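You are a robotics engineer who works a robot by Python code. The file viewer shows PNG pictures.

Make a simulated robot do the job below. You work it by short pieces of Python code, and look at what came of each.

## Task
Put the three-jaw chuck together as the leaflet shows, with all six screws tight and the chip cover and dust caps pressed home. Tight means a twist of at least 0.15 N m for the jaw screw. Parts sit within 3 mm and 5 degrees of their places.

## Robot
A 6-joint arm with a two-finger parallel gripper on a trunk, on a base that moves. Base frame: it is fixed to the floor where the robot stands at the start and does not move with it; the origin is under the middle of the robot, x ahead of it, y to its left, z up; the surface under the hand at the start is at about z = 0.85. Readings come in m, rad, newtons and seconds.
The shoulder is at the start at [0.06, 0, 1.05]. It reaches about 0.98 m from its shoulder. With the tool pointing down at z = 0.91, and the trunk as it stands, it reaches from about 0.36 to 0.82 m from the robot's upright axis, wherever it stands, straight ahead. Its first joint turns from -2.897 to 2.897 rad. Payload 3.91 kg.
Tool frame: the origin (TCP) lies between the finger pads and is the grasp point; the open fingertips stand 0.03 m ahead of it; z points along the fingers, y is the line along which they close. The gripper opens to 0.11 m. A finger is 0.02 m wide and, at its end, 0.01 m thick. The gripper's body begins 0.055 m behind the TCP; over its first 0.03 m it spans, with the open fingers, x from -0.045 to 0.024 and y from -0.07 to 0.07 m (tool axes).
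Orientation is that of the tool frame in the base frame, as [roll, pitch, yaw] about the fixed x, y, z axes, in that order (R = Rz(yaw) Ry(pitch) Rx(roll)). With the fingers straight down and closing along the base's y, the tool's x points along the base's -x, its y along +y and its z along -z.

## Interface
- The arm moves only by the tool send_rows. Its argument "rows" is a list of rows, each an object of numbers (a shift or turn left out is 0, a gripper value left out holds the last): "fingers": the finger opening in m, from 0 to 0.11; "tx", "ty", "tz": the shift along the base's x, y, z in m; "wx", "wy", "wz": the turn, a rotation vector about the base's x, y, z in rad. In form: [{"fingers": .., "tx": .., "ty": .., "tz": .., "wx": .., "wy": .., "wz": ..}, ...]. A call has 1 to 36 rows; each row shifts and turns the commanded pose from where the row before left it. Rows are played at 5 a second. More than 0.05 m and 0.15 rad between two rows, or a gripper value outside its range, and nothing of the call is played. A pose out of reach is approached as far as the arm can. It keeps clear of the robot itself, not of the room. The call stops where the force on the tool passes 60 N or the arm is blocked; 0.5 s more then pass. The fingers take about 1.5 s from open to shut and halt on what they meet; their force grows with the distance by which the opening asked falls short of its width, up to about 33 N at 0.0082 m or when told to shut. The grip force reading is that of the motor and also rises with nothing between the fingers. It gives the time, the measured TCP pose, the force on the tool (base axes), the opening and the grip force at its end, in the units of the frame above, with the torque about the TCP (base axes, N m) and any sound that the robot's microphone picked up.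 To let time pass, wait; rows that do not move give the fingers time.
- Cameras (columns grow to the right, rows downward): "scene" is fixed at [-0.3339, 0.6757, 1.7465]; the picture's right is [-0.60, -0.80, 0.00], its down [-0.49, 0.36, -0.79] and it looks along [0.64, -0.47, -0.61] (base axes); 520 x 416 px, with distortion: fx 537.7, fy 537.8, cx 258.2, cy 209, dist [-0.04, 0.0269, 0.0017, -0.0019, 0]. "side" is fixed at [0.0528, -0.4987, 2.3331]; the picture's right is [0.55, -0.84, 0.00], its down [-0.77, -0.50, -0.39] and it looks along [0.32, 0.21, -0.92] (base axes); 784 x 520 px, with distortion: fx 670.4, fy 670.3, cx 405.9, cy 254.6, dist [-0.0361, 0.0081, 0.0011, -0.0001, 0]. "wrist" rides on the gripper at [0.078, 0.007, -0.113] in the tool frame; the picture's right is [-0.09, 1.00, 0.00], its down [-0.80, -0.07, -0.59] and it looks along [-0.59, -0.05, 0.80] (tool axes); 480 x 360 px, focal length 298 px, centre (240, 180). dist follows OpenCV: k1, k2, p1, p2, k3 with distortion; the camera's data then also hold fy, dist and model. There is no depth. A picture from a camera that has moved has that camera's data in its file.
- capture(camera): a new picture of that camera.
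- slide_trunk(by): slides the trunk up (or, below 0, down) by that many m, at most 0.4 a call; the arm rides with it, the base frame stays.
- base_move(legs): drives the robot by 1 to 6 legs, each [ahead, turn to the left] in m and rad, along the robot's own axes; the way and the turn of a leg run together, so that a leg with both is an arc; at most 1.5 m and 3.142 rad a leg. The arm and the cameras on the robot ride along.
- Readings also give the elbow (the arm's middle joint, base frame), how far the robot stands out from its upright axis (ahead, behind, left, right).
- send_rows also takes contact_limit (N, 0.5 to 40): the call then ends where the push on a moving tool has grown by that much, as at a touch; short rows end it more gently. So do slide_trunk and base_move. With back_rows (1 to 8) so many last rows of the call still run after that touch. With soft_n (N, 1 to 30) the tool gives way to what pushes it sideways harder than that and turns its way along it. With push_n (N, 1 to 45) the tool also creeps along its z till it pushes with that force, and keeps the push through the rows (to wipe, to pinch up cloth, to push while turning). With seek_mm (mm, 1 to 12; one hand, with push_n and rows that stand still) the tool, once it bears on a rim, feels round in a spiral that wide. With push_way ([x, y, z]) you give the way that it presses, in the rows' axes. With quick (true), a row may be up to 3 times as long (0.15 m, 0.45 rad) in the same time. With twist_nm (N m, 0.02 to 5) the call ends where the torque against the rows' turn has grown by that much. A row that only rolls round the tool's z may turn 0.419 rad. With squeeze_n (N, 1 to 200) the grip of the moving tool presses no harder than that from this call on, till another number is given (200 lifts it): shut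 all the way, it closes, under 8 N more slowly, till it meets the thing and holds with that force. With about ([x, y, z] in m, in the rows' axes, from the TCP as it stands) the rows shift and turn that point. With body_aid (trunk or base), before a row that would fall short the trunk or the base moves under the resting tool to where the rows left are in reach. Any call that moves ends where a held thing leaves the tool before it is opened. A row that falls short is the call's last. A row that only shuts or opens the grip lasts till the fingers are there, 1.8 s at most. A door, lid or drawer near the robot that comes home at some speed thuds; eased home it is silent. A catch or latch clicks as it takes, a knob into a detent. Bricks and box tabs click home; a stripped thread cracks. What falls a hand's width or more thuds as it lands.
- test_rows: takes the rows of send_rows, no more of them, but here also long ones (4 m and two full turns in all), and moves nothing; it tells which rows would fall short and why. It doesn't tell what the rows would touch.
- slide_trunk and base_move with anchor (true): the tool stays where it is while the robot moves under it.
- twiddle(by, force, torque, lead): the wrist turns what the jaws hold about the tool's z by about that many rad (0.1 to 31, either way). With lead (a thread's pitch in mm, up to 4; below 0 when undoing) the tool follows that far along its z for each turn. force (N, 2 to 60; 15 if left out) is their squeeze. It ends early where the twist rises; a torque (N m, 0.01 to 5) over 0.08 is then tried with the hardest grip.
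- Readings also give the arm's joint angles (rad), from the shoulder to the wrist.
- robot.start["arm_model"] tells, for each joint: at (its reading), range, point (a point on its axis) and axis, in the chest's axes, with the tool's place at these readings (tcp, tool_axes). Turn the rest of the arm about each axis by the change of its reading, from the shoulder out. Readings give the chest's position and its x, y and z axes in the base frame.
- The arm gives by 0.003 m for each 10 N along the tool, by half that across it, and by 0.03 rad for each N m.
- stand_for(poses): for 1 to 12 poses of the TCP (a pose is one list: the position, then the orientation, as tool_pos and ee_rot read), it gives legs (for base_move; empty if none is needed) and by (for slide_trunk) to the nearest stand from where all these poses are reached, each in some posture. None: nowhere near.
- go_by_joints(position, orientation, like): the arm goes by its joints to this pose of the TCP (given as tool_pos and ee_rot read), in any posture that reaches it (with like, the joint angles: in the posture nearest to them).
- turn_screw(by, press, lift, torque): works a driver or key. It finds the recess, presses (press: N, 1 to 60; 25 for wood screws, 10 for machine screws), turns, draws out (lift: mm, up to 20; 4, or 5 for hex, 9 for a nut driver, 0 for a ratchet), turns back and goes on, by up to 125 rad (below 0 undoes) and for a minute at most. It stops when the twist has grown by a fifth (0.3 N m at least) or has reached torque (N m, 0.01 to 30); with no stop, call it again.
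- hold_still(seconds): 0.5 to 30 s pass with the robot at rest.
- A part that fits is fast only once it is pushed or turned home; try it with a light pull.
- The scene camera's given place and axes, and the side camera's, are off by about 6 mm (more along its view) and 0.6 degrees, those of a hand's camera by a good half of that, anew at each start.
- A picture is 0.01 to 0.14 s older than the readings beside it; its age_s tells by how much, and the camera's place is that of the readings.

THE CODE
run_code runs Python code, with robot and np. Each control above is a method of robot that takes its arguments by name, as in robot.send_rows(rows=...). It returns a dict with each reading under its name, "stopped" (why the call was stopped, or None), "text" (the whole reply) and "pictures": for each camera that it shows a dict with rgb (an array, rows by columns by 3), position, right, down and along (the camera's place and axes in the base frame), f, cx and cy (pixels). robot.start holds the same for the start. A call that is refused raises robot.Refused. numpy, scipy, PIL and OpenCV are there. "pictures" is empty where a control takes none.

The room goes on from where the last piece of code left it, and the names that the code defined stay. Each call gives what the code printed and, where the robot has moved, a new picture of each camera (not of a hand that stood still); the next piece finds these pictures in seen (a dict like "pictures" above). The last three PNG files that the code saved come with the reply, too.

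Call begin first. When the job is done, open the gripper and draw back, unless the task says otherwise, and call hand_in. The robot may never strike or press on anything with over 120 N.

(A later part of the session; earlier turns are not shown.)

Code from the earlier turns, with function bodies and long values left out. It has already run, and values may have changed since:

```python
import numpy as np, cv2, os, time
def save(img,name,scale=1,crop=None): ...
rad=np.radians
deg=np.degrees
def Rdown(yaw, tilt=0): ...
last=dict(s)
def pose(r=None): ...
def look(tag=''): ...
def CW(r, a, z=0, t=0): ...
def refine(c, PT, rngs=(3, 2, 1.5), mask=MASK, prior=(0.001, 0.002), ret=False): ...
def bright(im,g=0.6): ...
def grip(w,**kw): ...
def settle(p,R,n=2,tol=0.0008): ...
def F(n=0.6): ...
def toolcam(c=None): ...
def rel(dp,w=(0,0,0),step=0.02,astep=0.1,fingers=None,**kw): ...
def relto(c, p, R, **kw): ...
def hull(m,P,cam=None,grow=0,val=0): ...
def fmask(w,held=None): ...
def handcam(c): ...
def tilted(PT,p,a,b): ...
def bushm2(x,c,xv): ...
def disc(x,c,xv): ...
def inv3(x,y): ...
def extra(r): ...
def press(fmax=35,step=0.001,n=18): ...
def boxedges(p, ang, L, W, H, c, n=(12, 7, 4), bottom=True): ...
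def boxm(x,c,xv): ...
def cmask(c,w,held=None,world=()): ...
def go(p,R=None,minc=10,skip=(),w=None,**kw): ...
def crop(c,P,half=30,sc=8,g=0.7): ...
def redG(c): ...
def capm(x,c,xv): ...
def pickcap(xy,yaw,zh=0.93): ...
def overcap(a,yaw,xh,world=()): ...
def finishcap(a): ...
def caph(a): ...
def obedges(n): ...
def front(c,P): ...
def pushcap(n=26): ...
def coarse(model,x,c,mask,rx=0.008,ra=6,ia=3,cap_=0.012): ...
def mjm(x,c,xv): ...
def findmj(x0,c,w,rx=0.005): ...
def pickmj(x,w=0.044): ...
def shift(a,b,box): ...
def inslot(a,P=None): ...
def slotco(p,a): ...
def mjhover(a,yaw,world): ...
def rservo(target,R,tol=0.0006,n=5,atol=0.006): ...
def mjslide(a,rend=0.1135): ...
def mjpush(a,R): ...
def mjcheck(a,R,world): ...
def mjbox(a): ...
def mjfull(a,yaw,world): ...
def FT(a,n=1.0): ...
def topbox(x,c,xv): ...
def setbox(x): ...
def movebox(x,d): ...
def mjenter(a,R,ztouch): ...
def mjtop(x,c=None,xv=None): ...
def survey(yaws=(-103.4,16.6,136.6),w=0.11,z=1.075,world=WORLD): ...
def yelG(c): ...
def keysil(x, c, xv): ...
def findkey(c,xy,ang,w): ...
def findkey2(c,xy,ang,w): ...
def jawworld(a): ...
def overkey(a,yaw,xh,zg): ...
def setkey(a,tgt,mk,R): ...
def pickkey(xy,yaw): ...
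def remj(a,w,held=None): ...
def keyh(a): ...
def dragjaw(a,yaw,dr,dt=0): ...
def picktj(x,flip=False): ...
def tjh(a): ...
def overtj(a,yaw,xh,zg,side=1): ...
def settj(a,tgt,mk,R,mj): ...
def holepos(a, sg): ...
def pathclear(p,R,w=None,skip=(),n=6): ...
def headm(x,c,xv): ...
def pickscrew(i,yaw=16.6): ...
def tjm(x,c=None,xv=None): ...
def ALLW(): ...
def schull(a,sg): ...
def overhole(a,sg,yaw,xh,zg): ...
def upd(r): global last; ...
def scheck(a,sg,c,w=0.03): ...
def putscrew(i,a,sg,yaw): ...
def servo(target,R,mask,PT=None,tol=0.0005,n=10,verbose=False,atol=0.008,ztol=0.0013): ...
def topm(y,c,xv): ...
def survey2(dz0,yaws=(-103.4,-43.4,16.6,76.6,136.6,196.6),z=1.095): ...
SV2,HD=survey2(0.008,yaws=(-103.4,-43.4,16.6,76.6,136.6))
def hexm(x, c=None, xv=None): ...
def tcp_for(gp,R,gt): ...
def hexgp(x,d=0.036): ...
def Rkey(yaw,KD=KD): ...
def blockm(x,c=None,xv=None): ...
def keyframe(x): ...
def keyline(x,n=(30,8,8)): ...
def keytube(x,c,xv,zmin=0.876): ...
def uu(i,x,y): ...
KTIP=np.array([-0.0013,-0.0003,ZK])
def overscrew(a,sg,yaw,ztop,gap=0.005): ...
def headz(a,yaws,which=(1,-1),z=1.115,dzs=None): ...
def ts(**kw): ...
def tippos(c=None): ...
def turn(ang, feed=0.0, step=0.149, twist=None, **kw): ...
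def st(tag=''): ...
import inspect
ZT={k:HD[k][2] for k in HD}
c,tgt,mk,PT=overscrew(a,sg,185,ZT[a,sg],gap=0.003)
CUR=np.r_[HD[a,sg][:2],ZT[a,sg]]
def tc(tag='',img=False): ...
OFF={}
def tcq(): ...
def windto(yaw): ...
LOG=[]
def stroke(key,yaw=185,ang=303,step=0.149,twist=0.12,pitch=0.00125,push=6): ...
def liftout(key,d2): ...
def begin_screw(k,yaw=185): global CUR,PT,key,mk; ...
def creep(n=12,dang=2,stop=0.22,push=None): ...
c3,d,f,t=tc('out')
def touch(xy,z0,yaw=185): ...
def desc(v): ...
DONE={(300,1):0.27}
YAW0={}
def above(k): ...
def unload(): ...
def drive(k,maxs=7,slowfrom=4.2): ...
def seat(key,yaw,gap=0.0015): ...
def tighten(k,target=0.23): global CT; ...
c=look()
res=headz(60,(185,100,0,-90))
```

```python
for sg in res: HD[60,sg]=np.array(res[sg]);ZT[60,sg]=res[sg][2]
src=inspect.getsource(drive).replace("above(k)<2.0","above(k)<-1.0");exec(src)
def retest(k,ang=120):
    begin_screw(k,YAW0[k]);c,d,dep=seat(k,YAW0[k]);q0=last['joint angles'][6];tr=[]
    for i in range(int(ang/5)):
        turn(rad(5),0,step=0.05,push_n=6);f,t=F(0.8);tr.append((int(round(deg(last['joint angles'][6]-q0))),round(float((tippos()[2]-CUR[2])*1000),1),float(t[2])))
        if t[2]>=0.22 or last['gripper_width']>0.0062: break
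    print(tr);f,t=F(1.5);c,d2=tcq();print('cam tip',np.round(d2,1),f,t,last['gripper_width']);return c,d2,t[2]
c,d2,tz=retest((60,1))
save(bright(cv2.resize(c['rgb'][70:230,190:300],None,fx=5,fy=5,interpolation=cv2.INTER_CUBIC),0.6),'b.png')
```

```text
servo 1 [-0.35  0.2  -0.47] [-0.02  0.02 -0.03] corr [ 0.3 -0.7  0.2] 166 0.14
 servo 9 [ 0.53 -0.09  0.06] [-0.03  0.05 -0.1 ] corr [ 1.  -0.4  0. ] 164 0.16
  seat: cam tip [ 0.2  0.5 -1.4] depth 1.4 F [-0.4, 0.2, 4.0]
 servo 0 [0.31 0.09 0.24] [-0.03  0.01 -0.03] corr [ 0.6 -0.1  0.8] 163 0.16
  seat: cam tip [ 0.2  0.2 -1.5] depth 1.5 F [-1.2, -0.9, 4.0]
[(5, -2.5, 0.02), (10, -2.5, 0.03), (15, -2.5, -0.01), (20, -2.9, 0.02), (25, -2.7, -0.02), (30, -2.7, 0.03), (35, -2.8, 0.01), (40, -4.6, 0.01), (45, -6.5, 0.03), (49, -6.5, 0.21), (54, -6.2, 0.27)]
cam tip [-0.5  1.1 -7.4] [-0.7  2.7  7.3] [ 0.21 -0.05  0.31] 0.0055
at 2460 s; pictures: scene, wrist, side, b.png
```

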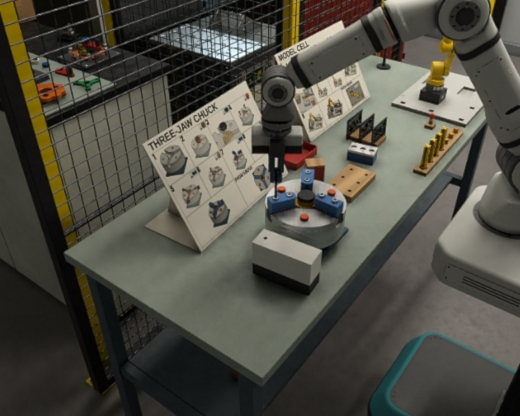

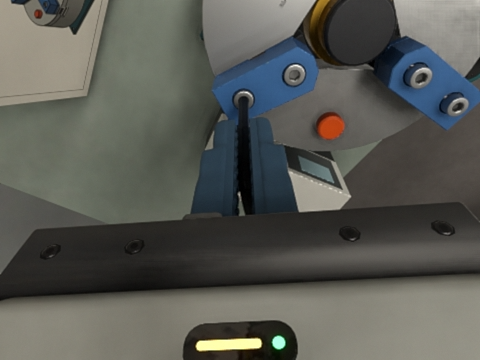

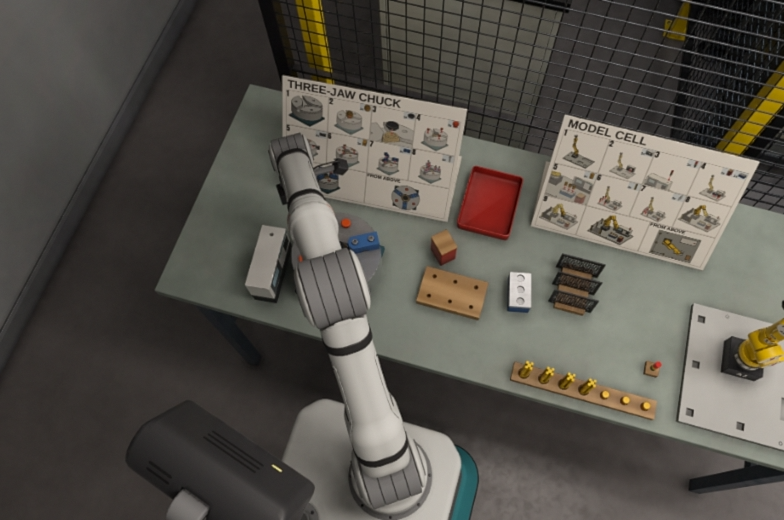

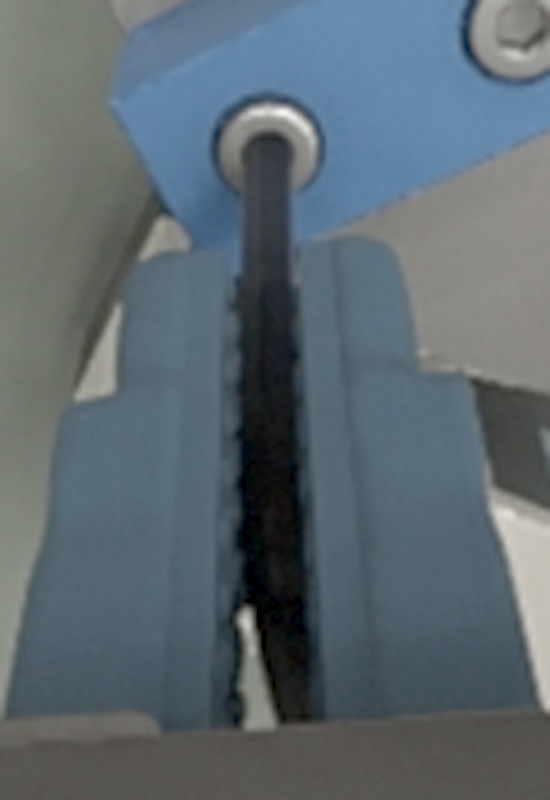

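```python
def leave(k,d2):
    unload();liftout(k,d2);go([*pose()[0][:2],1.105],step=0.006);windto(YAW0[k])
leave((60,1),d2);DONE[60,1]=0.29
print(drive((180,1),slowfrom=4.4),DONE)
save(bright(cv2.resize(CT['rgb'][70:230,190:300],None,fx=5,fy=5,interpolation=cv2.INTER_CUBIC),0.6),'b.png')
```

```text
servo 2 [ 0.32  0.28 -0.1 ] [ 0.11 -0.29 -0.19] corr [ 0.4 -0.6  0.3] 130 0.17
 servo 4 [ 0.23 -0.01  0.26] [ 0.12 -0.31 -0.14] corr [ 0.6 -0.3  0.2] 125 0.15
  seat: cam tip [-0.5  0.  -6.3] depth 6.3 F [-0.3, -0.4, 0.0]
 stroke 0 deg 304 cam tip [-1.6 -0.3 -8.8] depth 7.8 F [ 0.4 -1.8  4.7] Tz 0.04 above 7.4
 servo 2 [ 0.26 -0.11 -0.77] [ 0.13  0.09 -0.2 ] corr [-0.1 -0.7 -0.5] 117 0.19
  seat: cam tip [ 0.6  0.1 -4. ] depth 2.9 F [-0.4, 0.0, 5.2]
 stroke 1 deg 303 cam tip [ 1.   0.  -4.7] depth 2.7 F [-0.8 -0.3  5.8] Tz 0.02 above 6.4
 servo 0 [ 0.3   0.   -0.57] [ 0.16 -0.02  0.07] corr [ 0.1  0.3 -0.8] 118 0.18
  seat: cam tip [ 0.4 -0.4 -5.6] depth 3.5 F [0.5, -0.9, 3.1]
 stroke 2 deg 303 cam tip [ 0.4 -0.2 -5.8] depth 2.6 F [ 0.5 -1.1  4.6] Tz 0.02 above 5.4
 servo 1 [ 0.29  0.03 -0.96] [ 0.11  0.23 -0.24] corr [-1.2 -1.4  0.2] 114 0.22
  seat: cam tip [-0.5 -0.6 -6.4] depth 3.2 F [0.1, -1.0, 5.8]
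 stroke 3 deg 303 cam tip [ 0.5 -0.6 -6.7] depth 2.5 F [-0.5 -2.1  4.4] Tz 0.0 above 4.3
 servo 5 [-0.09 -0.19 -0.16] [-0.01 -0.06 -0.12] corr [ 0.7 -1.2 -0.7] 115 0.16
  seat: cam tip [-0.1  0.1 -6.9] depth 2.7 F [-0.1, 0.0, 4.3]
 stroke 4 deg 303 cam tip [-0.   0.7 -7.7] depth 2.5 F [-0.4 -0.3  7.9] Tz -0.01 above 3.3
 servo 4 [-0.05  0.31 -0.65] [ 0.13 -0.07 -0.05] corr [-0.5 -0.6 -0.1] 115 0.15
  seat: cam tip [ 0.2 -0.1 -8.2] depth 2.9 F [0.2, 0.1, 5.5]
 stroke 5 deg 303 cam tip [-0.5  2.5 -7.8] depth 1.6 F [-0.5 -0.4  7.5] Tz 0.0 above 2.2
 servo 2 [-0.28 -0.01  0.55] [ 0.09  0.16 -0.01] corr [-0.3 -0.1 -0.3] 116 0.18
  seat: cam tip [ 0.6 -0.3 -7.8] depth 1.6 F [-0.4, -0.9, 5.0]
 servo 10 [0.04 0.33 0.13] [0.16 0.18 0.01] corr [ 0.1 -1.7 -0.6] 120 0.14
  seat: cam tip [ 0.4 -0.4 -7.7] depth 1.4 F [-0.1, -0.5, 5.1]
 servo 2 [-0.03 -0.13 -0.5 ] [0.08 0.17 0.02] corr [ 0.6 -1.1 -0.8] 116 0.21
  seat: cam tip [-0.7  1.1 -8.1] depth 1.9 F [0.3, -0.1, 6.5]
 stroke 6 deg 303 cam tip [-1.4  2.2 -8. ] depth 0.7 F [-0.1  0.8  5.4] Tz -0.01 above 1.2
False {(300, 1): 0.27, (300, -1): np.float64(0.21), (60, 1): 0.29, (60, -1): np.float64(0.28)}
at 2720 s; pictures: scene, wrist, side, b.png
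```

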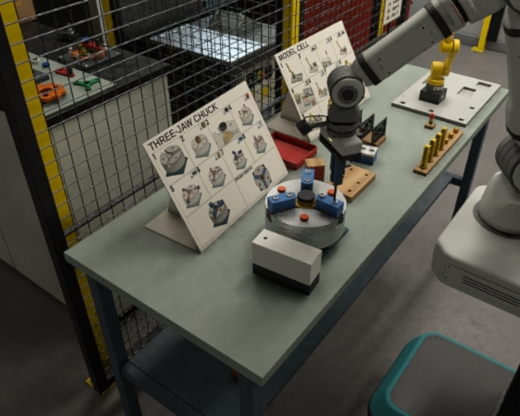

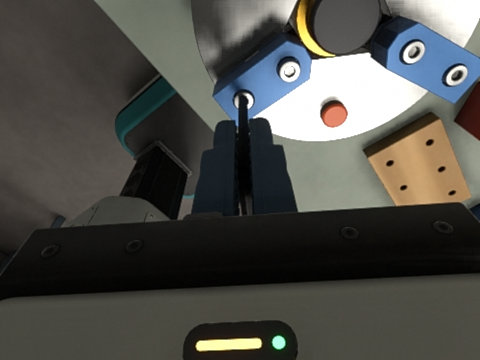

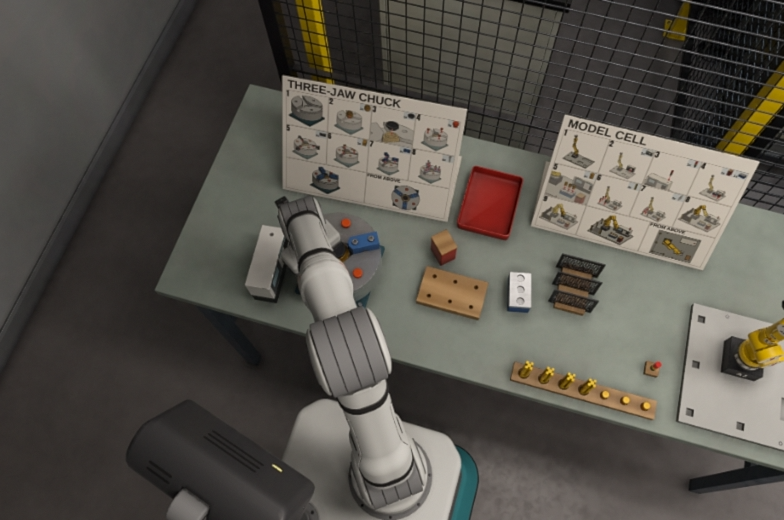

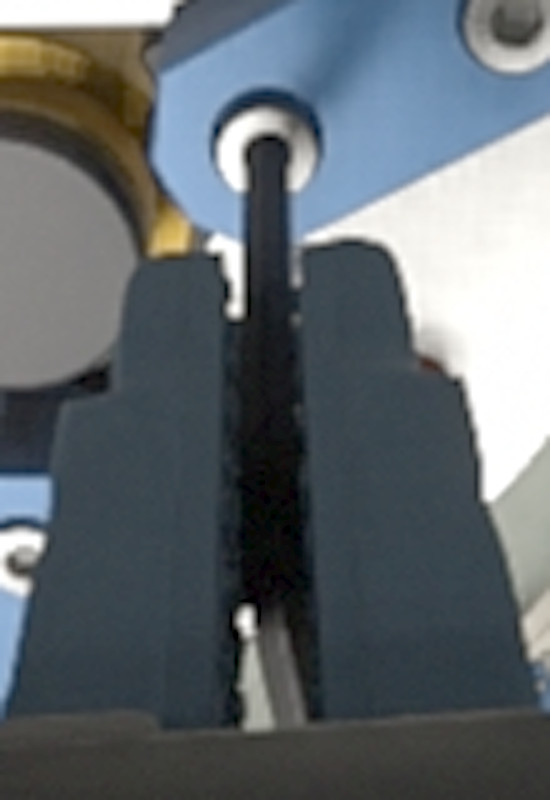

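```python
go([*pose()[0][:2],1.11],step=0.006)
res=headz(180,(-90,0,100,190))
for sg in res: HD[180,sg]=np.array(res[sg]);ZT[180,sg]=res[sg][2]
def retest(k,ang=150,goal=0.23):
    begin_screw(k,YAW0[k]);c,d,dep=seat(k,YAW0[k]);q0=last['joint angles'][6];tr=[]
    for i in range(int(ang/5)):
        turn(rad(5 if (not tr or tr[-1][2]<0.15) else 3),0,step=0.05,push_n=6);f,t=F(0.8);tr.append((int(round(deg(last['joint angles'][6]-q0))),round(float((tippos()[2]-CUR[2])*1000),1),float(t[2])))
        if t[2]>=goal:
            f,t=F(1.5)
            if t[2]>=goal-0.01: break
        if last['gripper_width']>0.0062: break
    print(tr);f,t=F(1.5);c,d2=tcq();print('cam tip',np.round(d2,1),f,t,last['gripper_width']);return c,d2,t[2]
c,d2,tz=retest((180,1))
save(bright(cv2.resize(c['rgb'][70:230,190:300],None,fx=5,fy=5,interpolation=cv2.INTER_CUBIC),0.6),'b.png')
```

```text
head 180 1 z 0.9936 above jaw 0.4 dxy [-0.5 -0.2] (100, 160, 0.35)
 head 180 -1 z 0.993 above jaw -0.1 dxy [0.2 0.1] (79, 160, 0.4)
 servo 2 [0.2  0.07 0.14] [ 0.04 -0.1   0.02] corr [-0.4 -1.5 -0.4] 112 0.17
 servo 1 [ 0.28  0.01 -0.61] [ 0.03 -0.1   0.02] corr [-0.6 -1.5 -0.6] 115 0.18
  seat: cam tip [-0.1  0.3 -0.1] depth 0.1 F [-0.3, -0.2, 5.7]
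[(5, 0.5, -0.02), (10, 1.1, 0.02), (15, 1.1, 0.01), (20, 1.1, -0.02), (25, 1.0, 0.04), (30, 1.1, 0.03), (35, 1.0, 0.01), (40, 1.1, 0.0), (45, -0.5, 0.07), (50, -0.5, -0.03), (55, -0.5, 0.0), (60, -0.5, 0.0), (65, -0.5, 0.03), (69, -0.3, 0.01), (75, -0.4, 0.0), (80, -0.1, 0.02), (85, -2.5, -0.02), (90, -5.2, 0.05), (95, -5.0, -0.01), (100, -5.0, 0.0), (105, -5.0, 0.04), (110, -5.0, 0.1), (115, -5.0, 0.09), (120, -5.0, 0.08), (125, -5.0, 0.08), (130, -5.0, 0.08), (136, -5.1, 0.13), (140, -5.1, 0.11), (145, -5.1, 0.12), (150, -5.1, 0.1)]
cam tip [-0.1  0.6 -4.8] [-0.3 -1.8  5.5] [-0.09 -0.07  0.16] 0.0055
at 2791 s; pictures: scene, wrist, side, a.png, b.png
```

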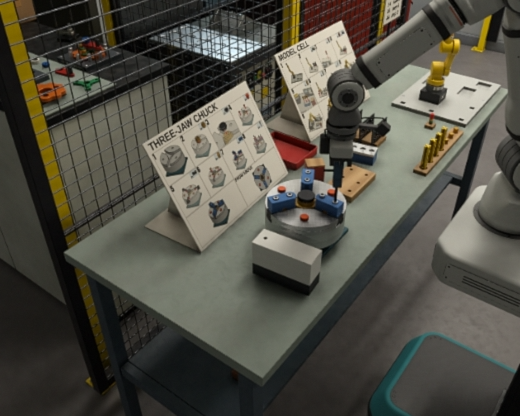

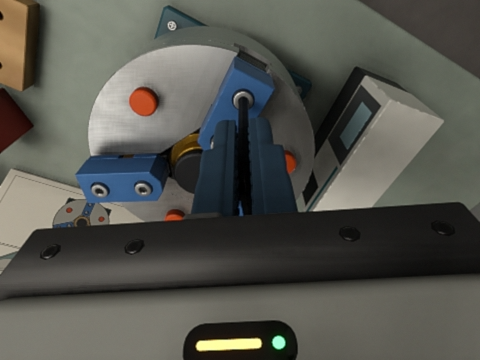

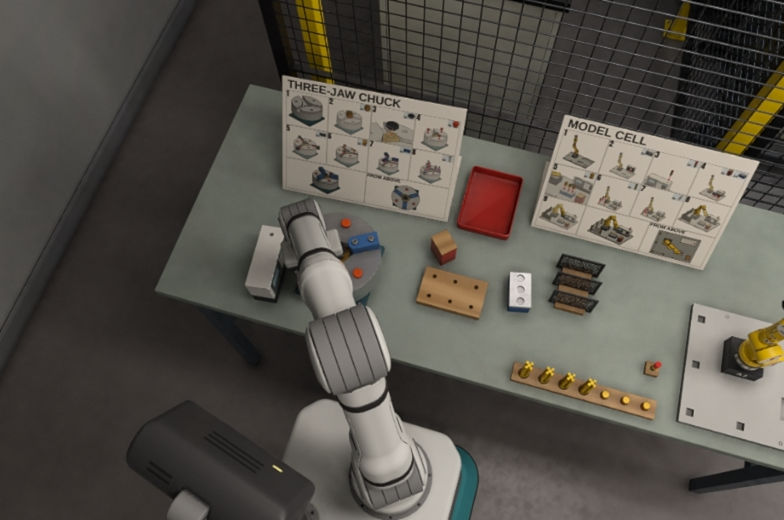

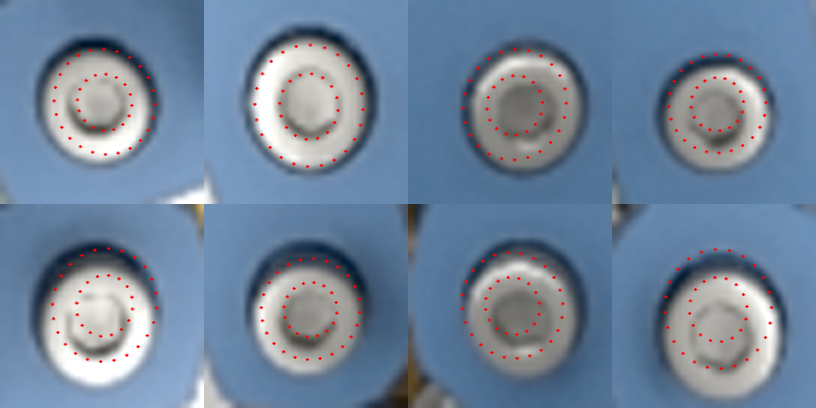

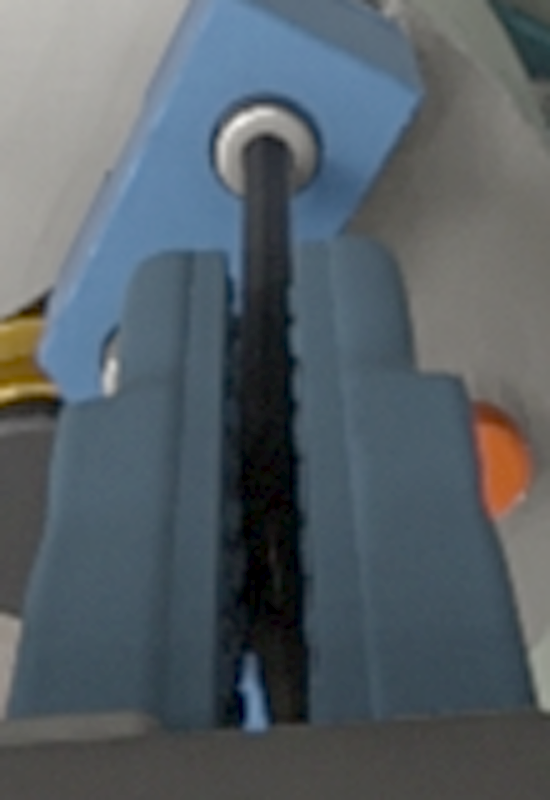

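```python
HD[180,-1]=np.array([0.4116-0.0003,-0.0602,1.0017]);ZT[180,-1]=1.0017
ZT[180,1]=0.9955
tz=tighten((180,1),0.24);c,d2=tcq();print(d2)
if tz>=0.21: DONE[180,1]=tz;leave((180,1),d2)
print(DONE)
save(bright(cv2.resize(CT['rgb'][70:230,190:300],None,fx=5,fy=5,interpolation=cv2.INTER_CUBIC),0.6),'b.png')
```

```text
tighten [0.2  0.16 0.21 0.25 0.16 0.28 0.22 0.21 0.33 0.23] deg 21.8 F [ 0.7 -1.7  5.5] w 0.0058
[ 0.11    0.1974 -4.1175]
{(300, 1): 0.27, (300, -1): np.float64(0.21), (60, 1): 0.29, (60, -1): np.float64(0.28), (180, 1): np.float64(0.23)}
at 2816 s; pictures: scene, wrist, side, b.png
```

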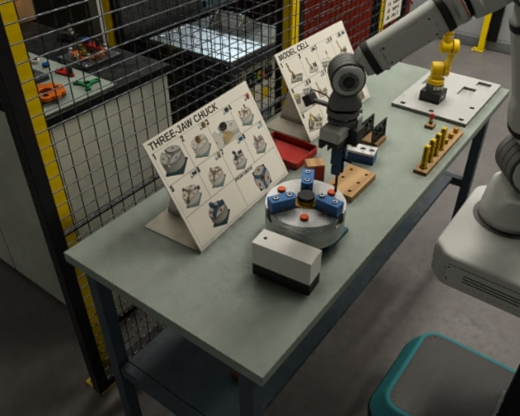

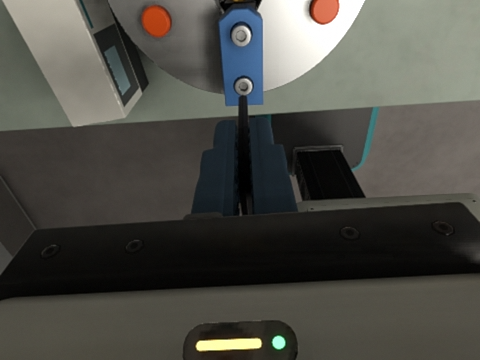

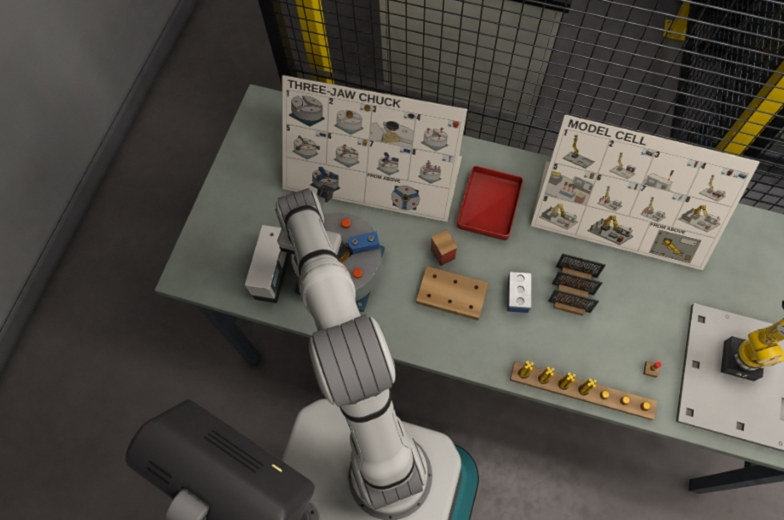

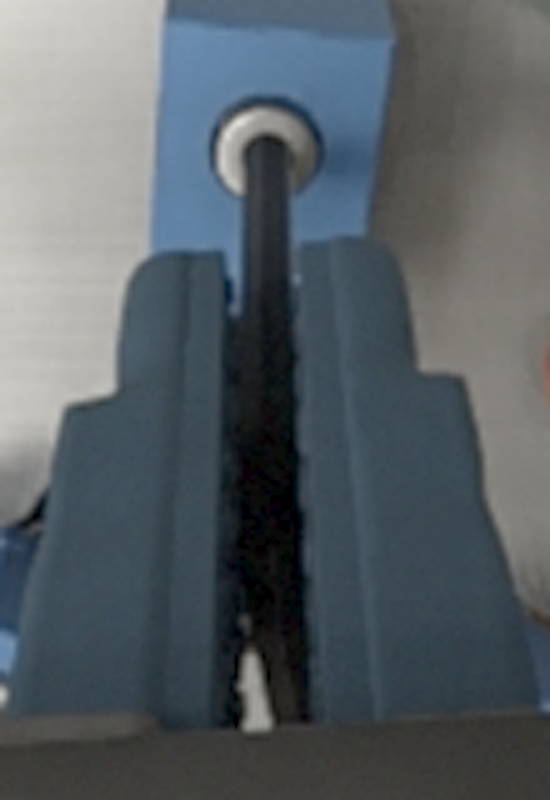

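```python
res=headz(180,(100,0,-90))
ok=abs(res[-1][2]-1.0016)<0.001
if ok:
    for sg in res: HD[180,sg]=np.array(res[sg]);ZT[180,sg]=res[sg][2]
    windto(50);windto(YAW0[180,-1])
    print(drive((180,-1),maxs=6,slowfrom=4.2),DONE)
```

```text
head 180 1 z 0.9963 above jaw 3.1 dxy [-0.3  0.2] (115, 120, 0.22)
 head 180 -1 z 1.0012 above jaw 8.0 dxy [-0.4 -0.3] (116, 120, 0.19)
 servo 2 [-0.05  0.44 -0.31] [-0.35  0.37 -0.05] corr [ 0.4 -1.1 -0.4] 118 0.14
 servo 1 [-0.01 -0.31 -0.77] [ 0.14  0.05 -0.08] corr [-0.1 -1.1 -0.5] 115 0.15
  seat: cam tip [ 0.5  0.7 -2.7] depth 2.7 F [1.7, -0.7, 4.3]
 stroke 0 deg 303 cam tip [ 0.4  0.2 -2.7] depth 1.6 F [-0.4 -0.1  4.9] Tz -0.02 above 7.0
 servo 3 [0.03 0.44 0.73] [-0.11 -0.14  0.17] corr [ 0.2 -0.3 -0.7] 115 0.15
  seat: cam tip [ 0.   0.6 -3.6] depth 2.6 F [0.9, 0.1, 5.6]
 stroke 1 deg 303 cam tip [-0.6  0.2 -4.1] depth 2.0 F [-0.9 -2.9  5.9] Tz -0.01 above 5.9
 servo 9 [0.46 0.07 0.29] [ 0.04 -0.23  0.05] corr [ 0.5 -0.4 -0.8] 111 0.15
  seat: cam tip [-0.1  0.6 -4.7] depth 2.6 F [-0.7, -0.5, 4.8]
 stroke 2 deg 303 cam tip [-0.9  0.4 -9.7] depth 6.5 F [-0.4 -0.1  4.6] Tz 0.0 above 4.9
 servo 3 [0.21 0.23 0.41] [-0.01 -0.09  0.12] corr [ 0.5 -0.7 -0.8] 113 0.14
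  seat: cam tip [ -0.6   0.1 -10.4] depth 7.3 F [-0.4, -1.4, 2.8]
 stroke 3 deg 303 cam tip [ -0.6   0.6 -10.7] depth 6.6 F [-0.9 -2.3  5.7] Tz 0.0 above 3.8
 servo 2 [0.01 0.08 0.6 ] [-0.05 -0.14 -0.03] corr [ 0.2 -2.1  0.1] 120 0.2
  seat: cam tip [ -0.3   0.3 -11.6] depth 7.4 F [-1.4, -0.2, -0.3]
 stroke 4 deg 303 cam tip [ -0.5   0.9 -11.8] depth 6.6 F [-0.9 -1.6  5.7] Tz 0.13 above 2.8
 servo 1 [-0.28  0.09  0.71] [ 0.04 -0.08  0.11] corr [ 0.1 -1.4 -0.9] 129 0.17
  seat: cam tip [  0.3   0.8 -12.1] depth 6.9 F [1.1, 1.3, 0.5]
  !! stop: stopped in row 3: the torque grew by the amount asked; the commanded pose is now the measured one
  twist at 3 above 2.8
  tighten [0.1  0.09 0.1  0.15 0.13 0.25 0.23] deg 22.3 F [ 0.2 -1.2  4.7] w 0.0057
 stroke 5 deg 25 cam tip [  0.4   0.8 -12.5] depth 7.3 F [ 0.2 -0.1  5.1] Tz 0.16 above 2.8
True {(300, 1): 0.27, (300, -1): np.float64(0.21), (60, 1): 0.29, (60, -1): np.float64(0.28), (180, 1): np.float64(0.23), (180, -1): np.float64(0.23)}
at 3016 s; pictures: scene, wrist, side, a.png
```

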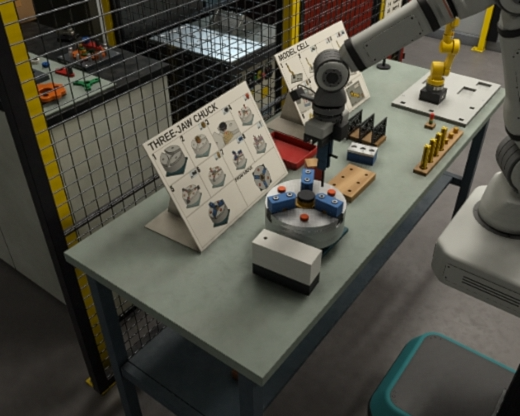

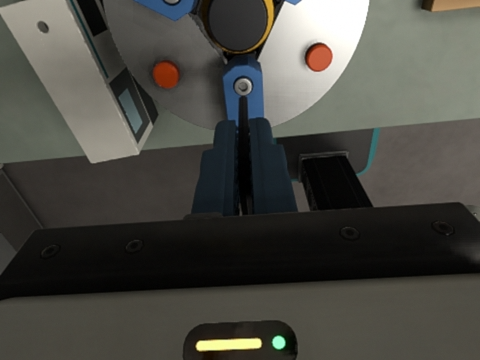

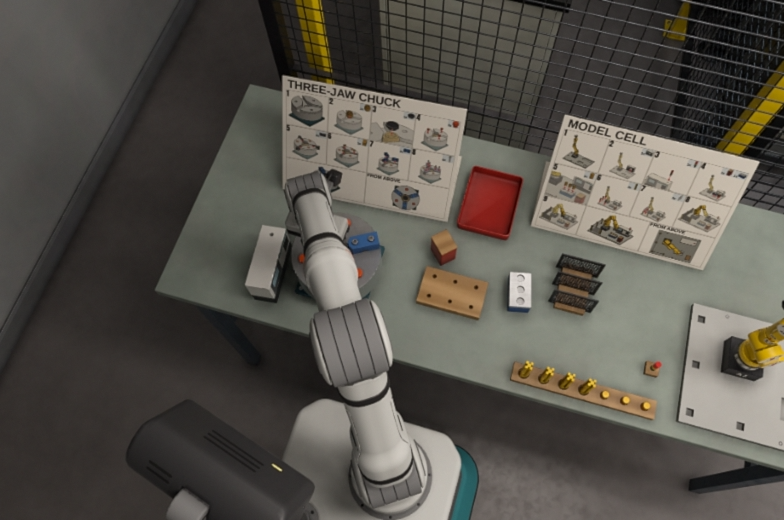

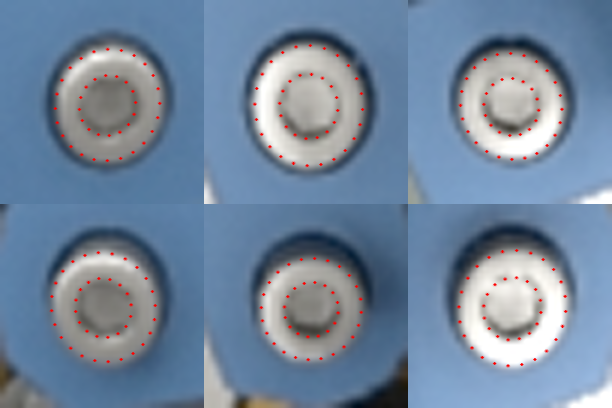

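```python
def retest(k,ang=200,goal=0.26):
    begin_screw(k,YAW0[k]);z0=F(1.5)[1][2];c,d,dep=seat(k,YAW0[k]);q0=last['joint angles'][6];tr=[];best=0
    for i in range(int(ang/4)):
        inn=(tippos()[2]-CUR[2])<-0.0045
        turn(rad(5 if not inn else 3),0,step=0.05,push_n=6);f,t=F(0.8);tr.append((int(round(deg(last['joint angles'][6]-q0))),round(float((tippos()[2]-CUR[2])*1000),1),float(t[2])))
        if t[2]>=goal-0.02:
            f,t=F(2.0);tr.append(('mean',float(t[2])));best=max(best,t[2])
            if t[2]>=goal: break
        if last['gripper_width']>0.0062: break
    c,d2=tcq();print(k,'zero',z0,tr);print('cam tip',np.round(d2,1),f,t,last['gripper_width']);return c,d2,best
V2={}
res=headz(180,(100,0,-90))
for sg in res:
    if abs(res[sg][2]-0.9963)<0.0012: HD[180,sg]=np.array(res[sg]);ZT[180,sg]=res[sg][2]
windto(50);windto(YAW0[180,-1])
for k in [(180,-1),(180,1)]:
    c,d2,tz=retest(k);V2[k]=tz;leave(k,d2)
print(V2)
```

```text
head 180 1 z 0.9963 above jaw 3.2 dxy [0.8 0.3] (113, 120, 0.19)
 head 180 -1 z 0.9964 above jaw 3.3 dxy [0.8 0.2] (119, 120, 0.15)
 servo 2 [ 0.26 -0.06 -0.27] [ 0.02 -0.28  0.12] corr [ 0.7 -0.6 -0.4] 128 0.12
 servo 1 [ 0.36 -0.04 -0.46] [ 0.02 -0.25  0.13] corr [ 0.3 -0.  -0.3] 129 0.16
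  seat: cam tip [ 0.   0.2 -3.1] depth 3.1 F [-0.7, -0.2, 5.1]
(180, -1) zero -0.02 [(4, -3.4, 0.06), (10, -4.2, 0.02), (14, -6.7, 0.0), (18, -7.5, 0.03), (21, -8.3, 0.04), (24, -8.3, 0.1), (26, -8.3, 0.16), (29, -8.3, 0.22), (32, -8.3, 0.23), (35, -8.3, 0.29), ('mean', 0.19), (39, -8.3, 0.26), ('mean', 0.14), (42, -8.4, 0.19), (45, -8.4, 0.22), (47, -8.4, 0.24), (51, -8.4, 0.3), ('mean', 0.28)]
cam tip [-0.1  0.8 -8.2] [-0.5  0.7  4.9] [ 0.14 -0.04  0.28] 0.006
Traceback (most recent call last):
  File "code150", line 17, in <module>
    c,d2,tz=retest(k);V2[k]=tz;leave(k,d2)
                               ~~~~~^^^^^^
  File "code146", line 2, in leave
    unload();liftout(k,d2);go([*pose()[0][:2],1.105],step=0.006);windto(YAW0[k])
                           ~~^^^^^^^^^^^^^^^^^^^^^^^^^^^^^^^^^^^
  File "code45", line 9, in go
    if 'contact_limit' not in kw and np.linalg.norm(pose()[0]-p)>0.006: raise Halt('short '+r['text'])
                                                                        ^^^^^^^^^^^^^^^^^^^^^^^^^^^^^^
Halt: short t: 3080.1
tool_pos: [0.4122, -0.0602, 1.1125]
ee_rot: [-3.142, -0.002, -0.519]
contact_force: [0.1, -0.1, 0.7]
wrist_torque: [0.01, 0.01, -0.01]
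gripper_width: 0.0056
grasp_force: 33.0
joint angles: [-0.592, 0.218, 0.0, 1.937, -0.002, 0.984, -1.744]
elbow: [0.2014, -0.3147, 1.4934]
joints allow a turn about the tool's z of: [4.712, -1.222]
trunk travel left (down, up): [-0.533, 0.077]
robot x, y, heading: [0.0636, -0.4297, 0.29]
stands out: [0.509, 0.26, 0.308, 0.263]
chest position: [0.0664, -0.4266, 1.1077]
chest axes: [[0.9587, 0.2845, 0.0], [-0.2845, 0.9587, 0.0001], [0.0, -0.0001, 1.0]]
stops so far: 1, the hardest at 74 N
at 3080 s; pictures: scene, wrist, side, a.png
```

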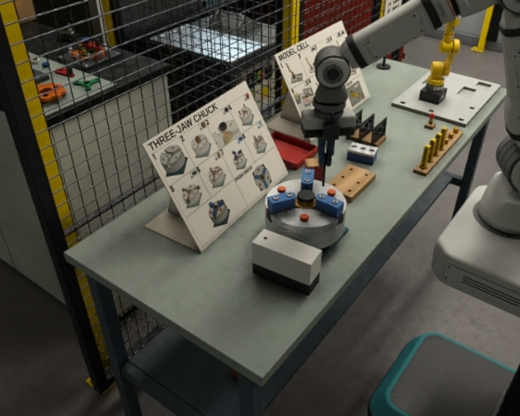

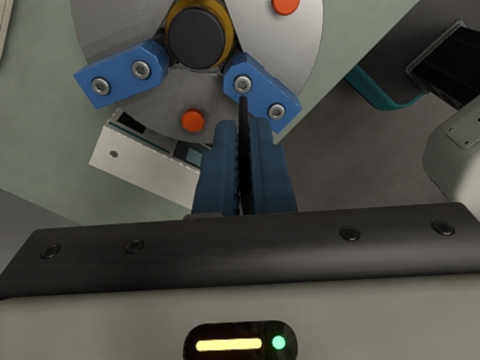

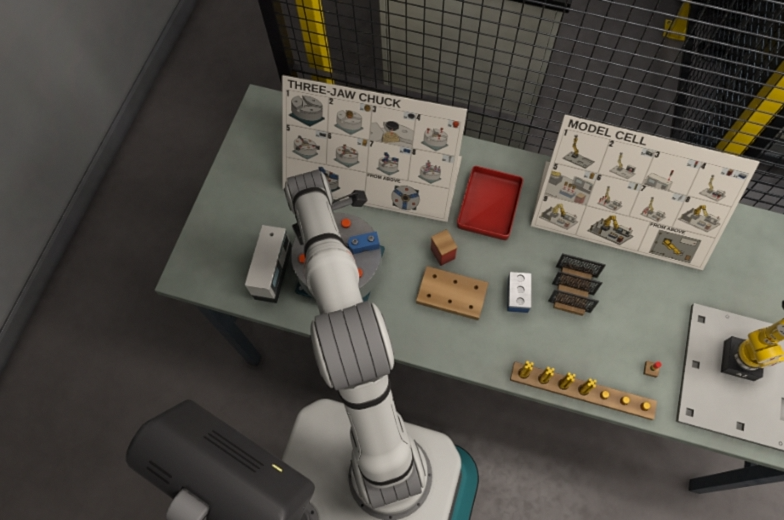

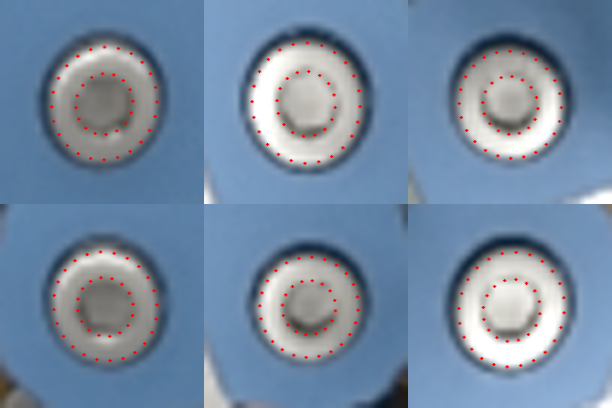

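```python
c=refine(look(),PT,mask=mk);print(c['d'],c['n'],c['rms'])
save(np.hstack([bright(cv2.resize(x['rgb'][70:230,190:300],None,fx=5,fy=5,interpolation=cv2.INTER_CUBIC),0.6) for x in (c3,c)]),'b.png')
print(F(1.0))
print([ (x.get('tag'),np.round(x['tp'],4)) for x in LOG[-3:] if 'tp' in x]); print(LOG[-1].keys())
```

```text
[ 0.0002 -0.0006 -0.0005 -0.0001  0.0011 -0.0007] 179 0.2788496169492039
(array([ 0. , -0.8, -0.9]), array([ 0.01, -0.02,  0.  ]))
[('tc', array([ 0.4132, -0.0599,  1.0781])), ('tc', array([ 0.4112, -0.0595,  1.0726])), ('', array([ 0.4123, -0.0598,  1.1123]))]
dict_keys(['position', 'right', 'down', 'along', 'f', 'cx', 'cy', 'age_s', 'rgb', 'tp', 'tR', 'q', 'tag', 'chest', 'w', 'base'])
at 3082 s; pictures: scene, wrist, side, b.png
```

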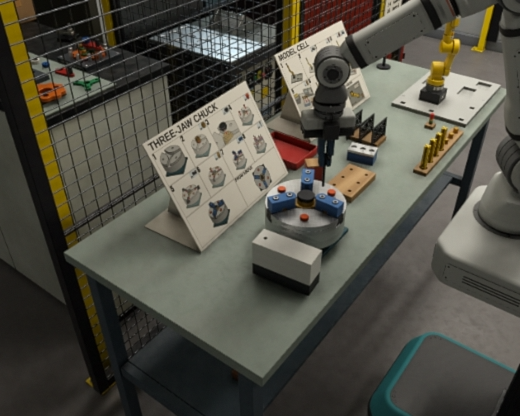

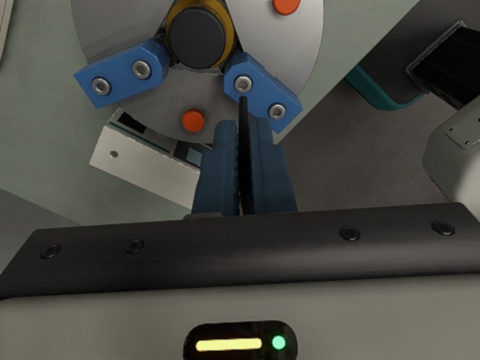

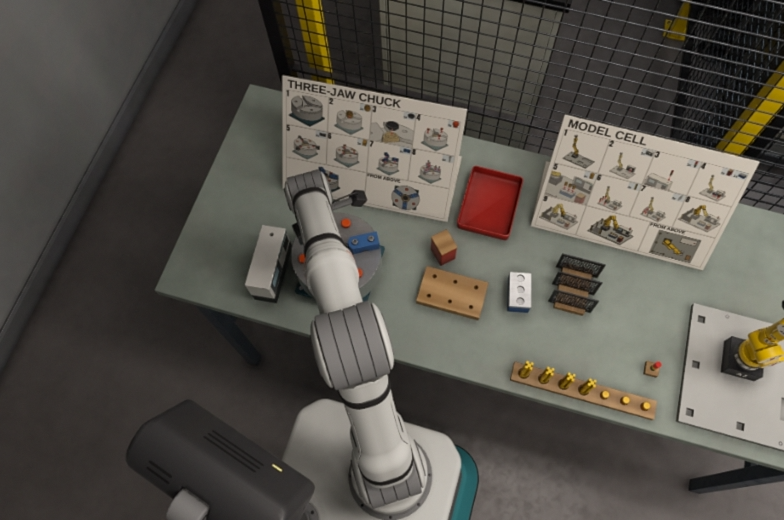

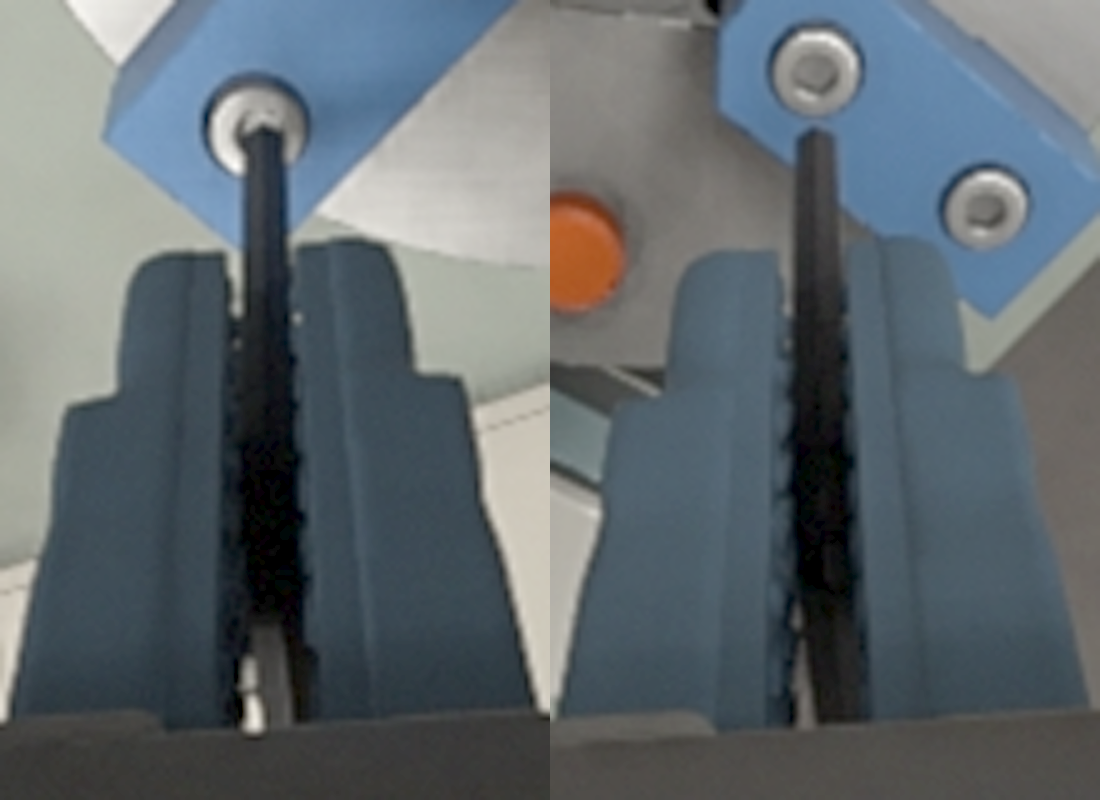

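```python
def unload():
    T=[]
    for i in range(12):
        turn(-rad(1.8),0,step=0.04);f,t=F(1.0);T.append(t[2])
        if t[2]<0.03: break
    if T[-1]>-0.03: turn(-rad(1.2),0,step=0.04);f,t=F(1.0);T.append(t[2])
    print('  unload',np.array(T))
def liftout(key,d2):
    h=(ZT[key]-CUR[2])-d2[2]/1000+0.0015+0.003;n=int(np.ceil(h/0.003));Fs=[]
    for i in range(n):
        r=rel([0,0,h/n],step=0.003);Fs.append(last['contact_force'][2])
        if Fs[-1]<-6:
            f,t=F(1.0);print('  key sticks',f,t);turn(-rad(1.5)*(1 if t[2]>-0.02 else -1),0,step=0.04)
    print('  lift',Fs)
windto(YAW0[180,1])
for k in [(180,1)]:
    c,d2,tz=retest(k);V2[k]=tz;leave(k,d2)
res=headz(300,(185,100,0))
for sg in res:
    if abs(res[sg][2]-0.9966)<0.0012: HD[300,sg]=np.array(res[sg]);ZT[300,sg]=res[sg][2]
windto(90);windto(YAW0[300,-1])
for k in [(300,-1),(300,1)]:
    c,d2,tz=retest(k);V2[k]=tz;leave(k,d2)
print(V2)
```

```text
servo 1 [-0.01  0.48 -0.27] [-0.02  0.13 -0.03] corr [-0.1  0.1 -1.3] 119 0.19
 servo 4 [ 0.42 -0.23 -0.2 ] [-0.05  0.06 -0.01] corr [-0.8 -1.3 -0.1] 116 0.17
  seat: cam tip [-0.2  0.6  1.4] depth -1.4 F [-0.4, 0.0, 5.9]
 servo 2 [ 0.1   0.12 -0.35] [-0.1   0.07  0.08] corr [-0.1 -1.4 -0.7] 115 0.17
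  seat: cam tip [ 0.3 -0.3  2. ] depth -2.0 F [0.0, -1.0, 5.3]
 servo 1 [ 0.02 -0.17 -0.62] [0.01 0.07 0.  ] corr [-0.2 -1.3 -0.6] 114 0.18
  seat: cam tip [0.2 0.3 2.1] depth -2.1 F [0.7, 0.6, 6.5]
(180, 1) zero 0.0 [(5, 2.9, 0.03), (10, 2.9, 0.01), (15, 1.6, -0.01), (20, 1.6, -0.01), (25, 1.5, -0.02), (30, 1.6, 0.0), (35, 1.6, 0.02), (40, 1.5, 0.01), (45, 1.8, -0.02), (50, 1.8, 0.05), (55, 1.8, -0.01), (60, 1.8, -0.01), (65, 1.8, -0.02), (70, 1.8, -0.01), (75, 1.8, -0.01), (80, 1.9, 0.04), (85, 1.9, -0.01), (90, 1.9, 0.01), (95, 1.5, -0.02), (100, 1.5, 0.04), (105, 1.5, 0.0), (110, 2.2, -0.03), (115, 2.2, 0.03), (120, 2.2, -0.01), (125, 2.9, -0.01), (130, 2.9, -0.01), (135, 2.9, -0.01), (140, 2.9, 0.03), (145, 2.9, -0.01), (150, 2.9, -0.01), (155, 2.9, -0.05), (160, 0.8, -0.03), (165, 0.8, -0.02), (170, 2.6, 0.02), (175, 2.6, 0.02), (180, 2.6, -0.04), (185, 2.6, 0.02), (190, 2.6, -0.02), (195, 2.6, 0.01), (200, 2.5, -0.04), (205, 2.5, 0.0), (210, 2.5, -0.01), (215, 2.5, -0.02), (220, 2.5, -0.01), (225, 2.1, 0.01), (230, 2.0, 0.01), (235, 2.1, 0.01), (240, 2.1, 0.0), (245, 2.1, -0.01), (250, 2.4, -0.01)]
cam tip [-0.8  2.7  3. ] [0.3 0.8 4.2] [ 0.08 -0.04 -0.01] 0.0052
  unload [-0.01 -0.01]
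  lift [2.3]
 head 300 1 z 0.997 above jaw 3.3 dxy [-0.3  0.1] (116, 120, 0.23)
 head 300 -1 z 0.9965 above jaw 2.8 dxy [-0.2  0.1] (117, 120, 0.18)
 servo 1 [-0.01 -0.06  0.7 ] [-0.01 -0.04  0.01] corr [-0.1 -0.9  0.3] 173 0.23
 servo 0 [ 0.03 -0.04 -0.79] [-0.02 -0.02  0.02] corr [-0.1 -0.8  0.3] 188 0.25
  seat: cam tip [0.1 0.3 1.6] depth -1.6 F [-0.1, -1.0, 3.2]
(300, -1) zero 0.01 [(5, 1.2, 0.03), (10, 1.2, -0.01), (15, 1.9, 0.0), (20, 0.9, -0.02), (25, 0.9, -0.04), (30, 0.9, 0.01), (35, 0.9, 0.0), (40, 0.9, 0.02), (45, 1.2, -0.03), (50, 1.2, -0.01), (55, 1.2, 0.02), (60, 1.2, 0.01), (65, 1.2, 0.01), (70, 1.1, 0.03), (75, 1.1, 0.01), (80, 0.8, 0.01), (85, 0.8, 0.02), (90, 0.8, 0.01), (95, 0.8, 0.02), (100, 0.8, 0.0), (105, 0.8, -0.02), (109, 0.8, -0.01), (115, 0.8, 0.0), (120, 2.4, 0.02), (125, 2.4, -0.03), (130, 2.4, -0.04), (135, 2.4, 0.0), (140, 2.4, 0.0), (145, 1.2, -0.03), (149, 1.2, 0.02), (155, 1.2, -0.06), (160, 1.2, 0.0), (165, 2.3, -0.01), (170, 2.3, -0.06), (175, 2.3, 0.01), (180, 2.3, -0.01), (185, 2.3, 0.01), (190, 2.3, 0.0), (195, 0.8, 0.0), (200, 0.8, -0.02), (204, 0.8, 0.02), (210, 0.8, 0.01), (215, 0.7, -0.05), (220, 0.8, 0.02), (225, 0.8, 0.02), (230, 0.8, 0.02), (235, 0.7, 0.04), (240, 1.5, 0.01), (245, 1.5, -0.01), (250, 1.5, 0.02)]
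cam tip [-0.6  1.4  1.5] [0.6 1.  4.1] [ 0.03 -0.03  0.02] 0.0052
  unload [0.03 0.05 0.   0.  ]
  lift [1.9, 0.2]
 servo 2 [-0.23  0.02 -0.09] [ 0.13 -0.16 -0.06] corr [-0.5 -0.  -0.5] 175 0.25
 servo 1 [-0.2   0.   -0.76] [ 0.22 -0.11 -0.04] corr [-0.1 -0.7 -0.6] 172 0.25
  seat: cam tip [ 0.1 -0.1  0.5] depth -0.5 F [0.5, 0.8, 4.5]
(300, 1) zero -0.01 [(5, 1.1, 0.03), (10, 1.1, 0.02), (15, 1.1, 0.0), (20, 1.1, 0.01), (24, 1.3, 0.02), (29, 1.3, -0.01), (35, 1.3, 0.02), (40, 1.3, 0.0), (44, 1.3, -0.01), (50, 0.2, -0.02), (55, -1.9, 0.01), (59, -4.1, -0.01), (64, -4.1, 0.13), (69, -3.9, 0.21), (74, -4.0, 0.2), (79, -4.0, 0.27), ('mean', 0.23), (84, -4.1, 0.26), ('mean', 0.17), (89, -3.5, 0.3), ('mean', 0.25), (94, -3.6, 0.25), ('mean', 0.19), (99, -3.6, 0.33), ('mean', 0.25)]
cam tip [ 1.4  1.6 -6. ] [-0.1 -0.7  6.3] [ 0.05 -0.27  0.25] 0.0064
  unload [ 0.24  0.23  0.18  0.12  0.05 -0.01 -0.03]
  lift [0.5, 0.0, 0.0, 0.6]
{(180, -1): np.float64(0.28), (180, 1): 0, (300, -1): 0, (300, 1): np.float64(0.25)}
at 3380 s; pictures: scene, wrist, side, a.png
```

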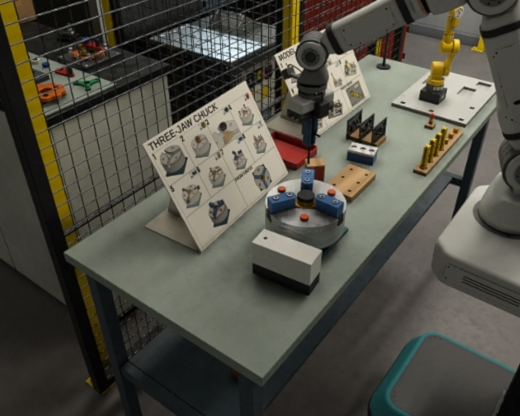

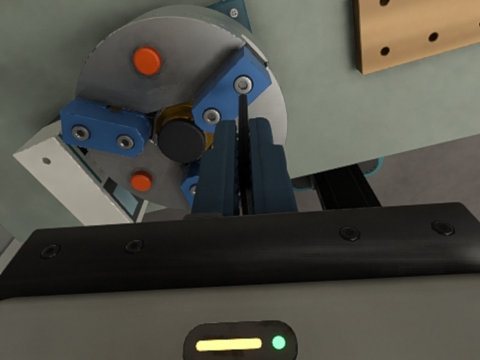

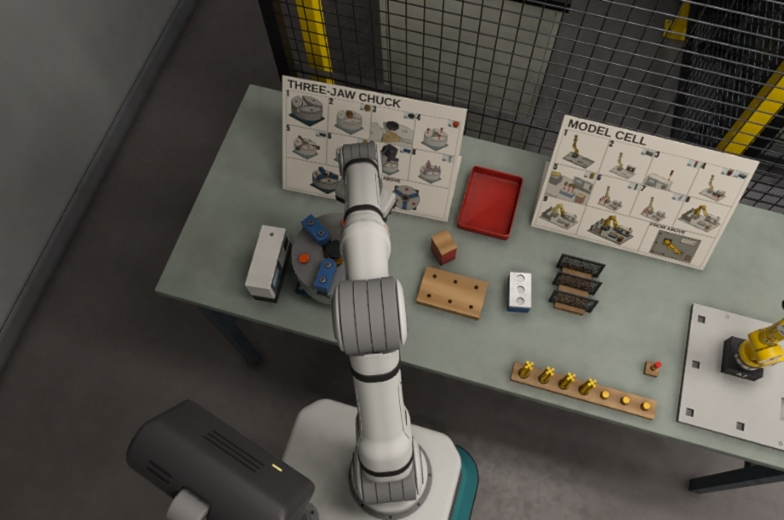

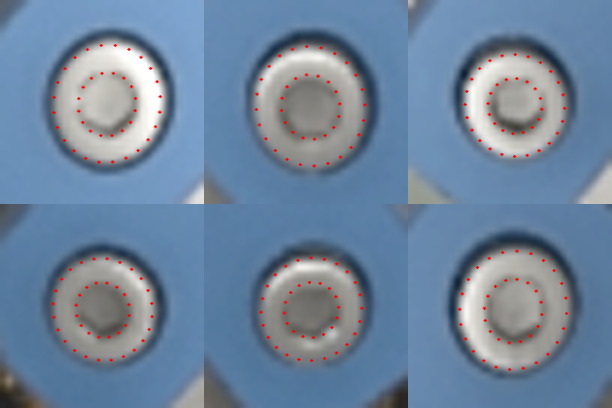

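```python
mid=(HD[300,1]+HD[300,-1])[:2]/2
z1=touch(mid,1.001)
z1b=touch(mid,1.001)
go([*pose()[0][:2],1.105],step=0.005)
# tip against the plain chuck face
p=CW(0.06,240,1.105);go([p[0],p[1],1.105],Rdown(150));cn=look()
old=[x for x in LOG if x.get('tag')=='headz']
print(len(old),last['gripper_width'])
ims_=[bright(cv2.resize(x['rgb'][85:125,228:258],None,fx=12,fy=12,interpolation=cv2.INTER_CUBIC),0.6) for x in (old[1],old[2],old[4],old[-2],cn)]
save(np.hstack(ims_),'a.png')
save(np.hstack([bright(cv2.resize(x['rgb'][70:230,190:300],None,fx=5,fy=5,interpolation=cv2.INTER_CUBIC),0.6) for x in (old[2],cn)]),'b.png')
```

```text
servo 1 [ 0.04  0.64 -0.25] [-0.07  0.01 -0.21] corr [-0.  -0.5 -0.7] 219 0.32
touch z cam 0.9947 read 0.9945 [0.  0.2 2.8]
 servo 2 [ 0.11  0.64 -0.58] [-0.09 -0.12 -0.02] corr [ 0.7 -2.1 -0.2] 222 0.32
touch z cam 0.9945 read 0.9943 [-1.3  0.3  5.2]
32 0.0053
at 3398 s; pictures: scene, wrist, side, a.png, b.png
```

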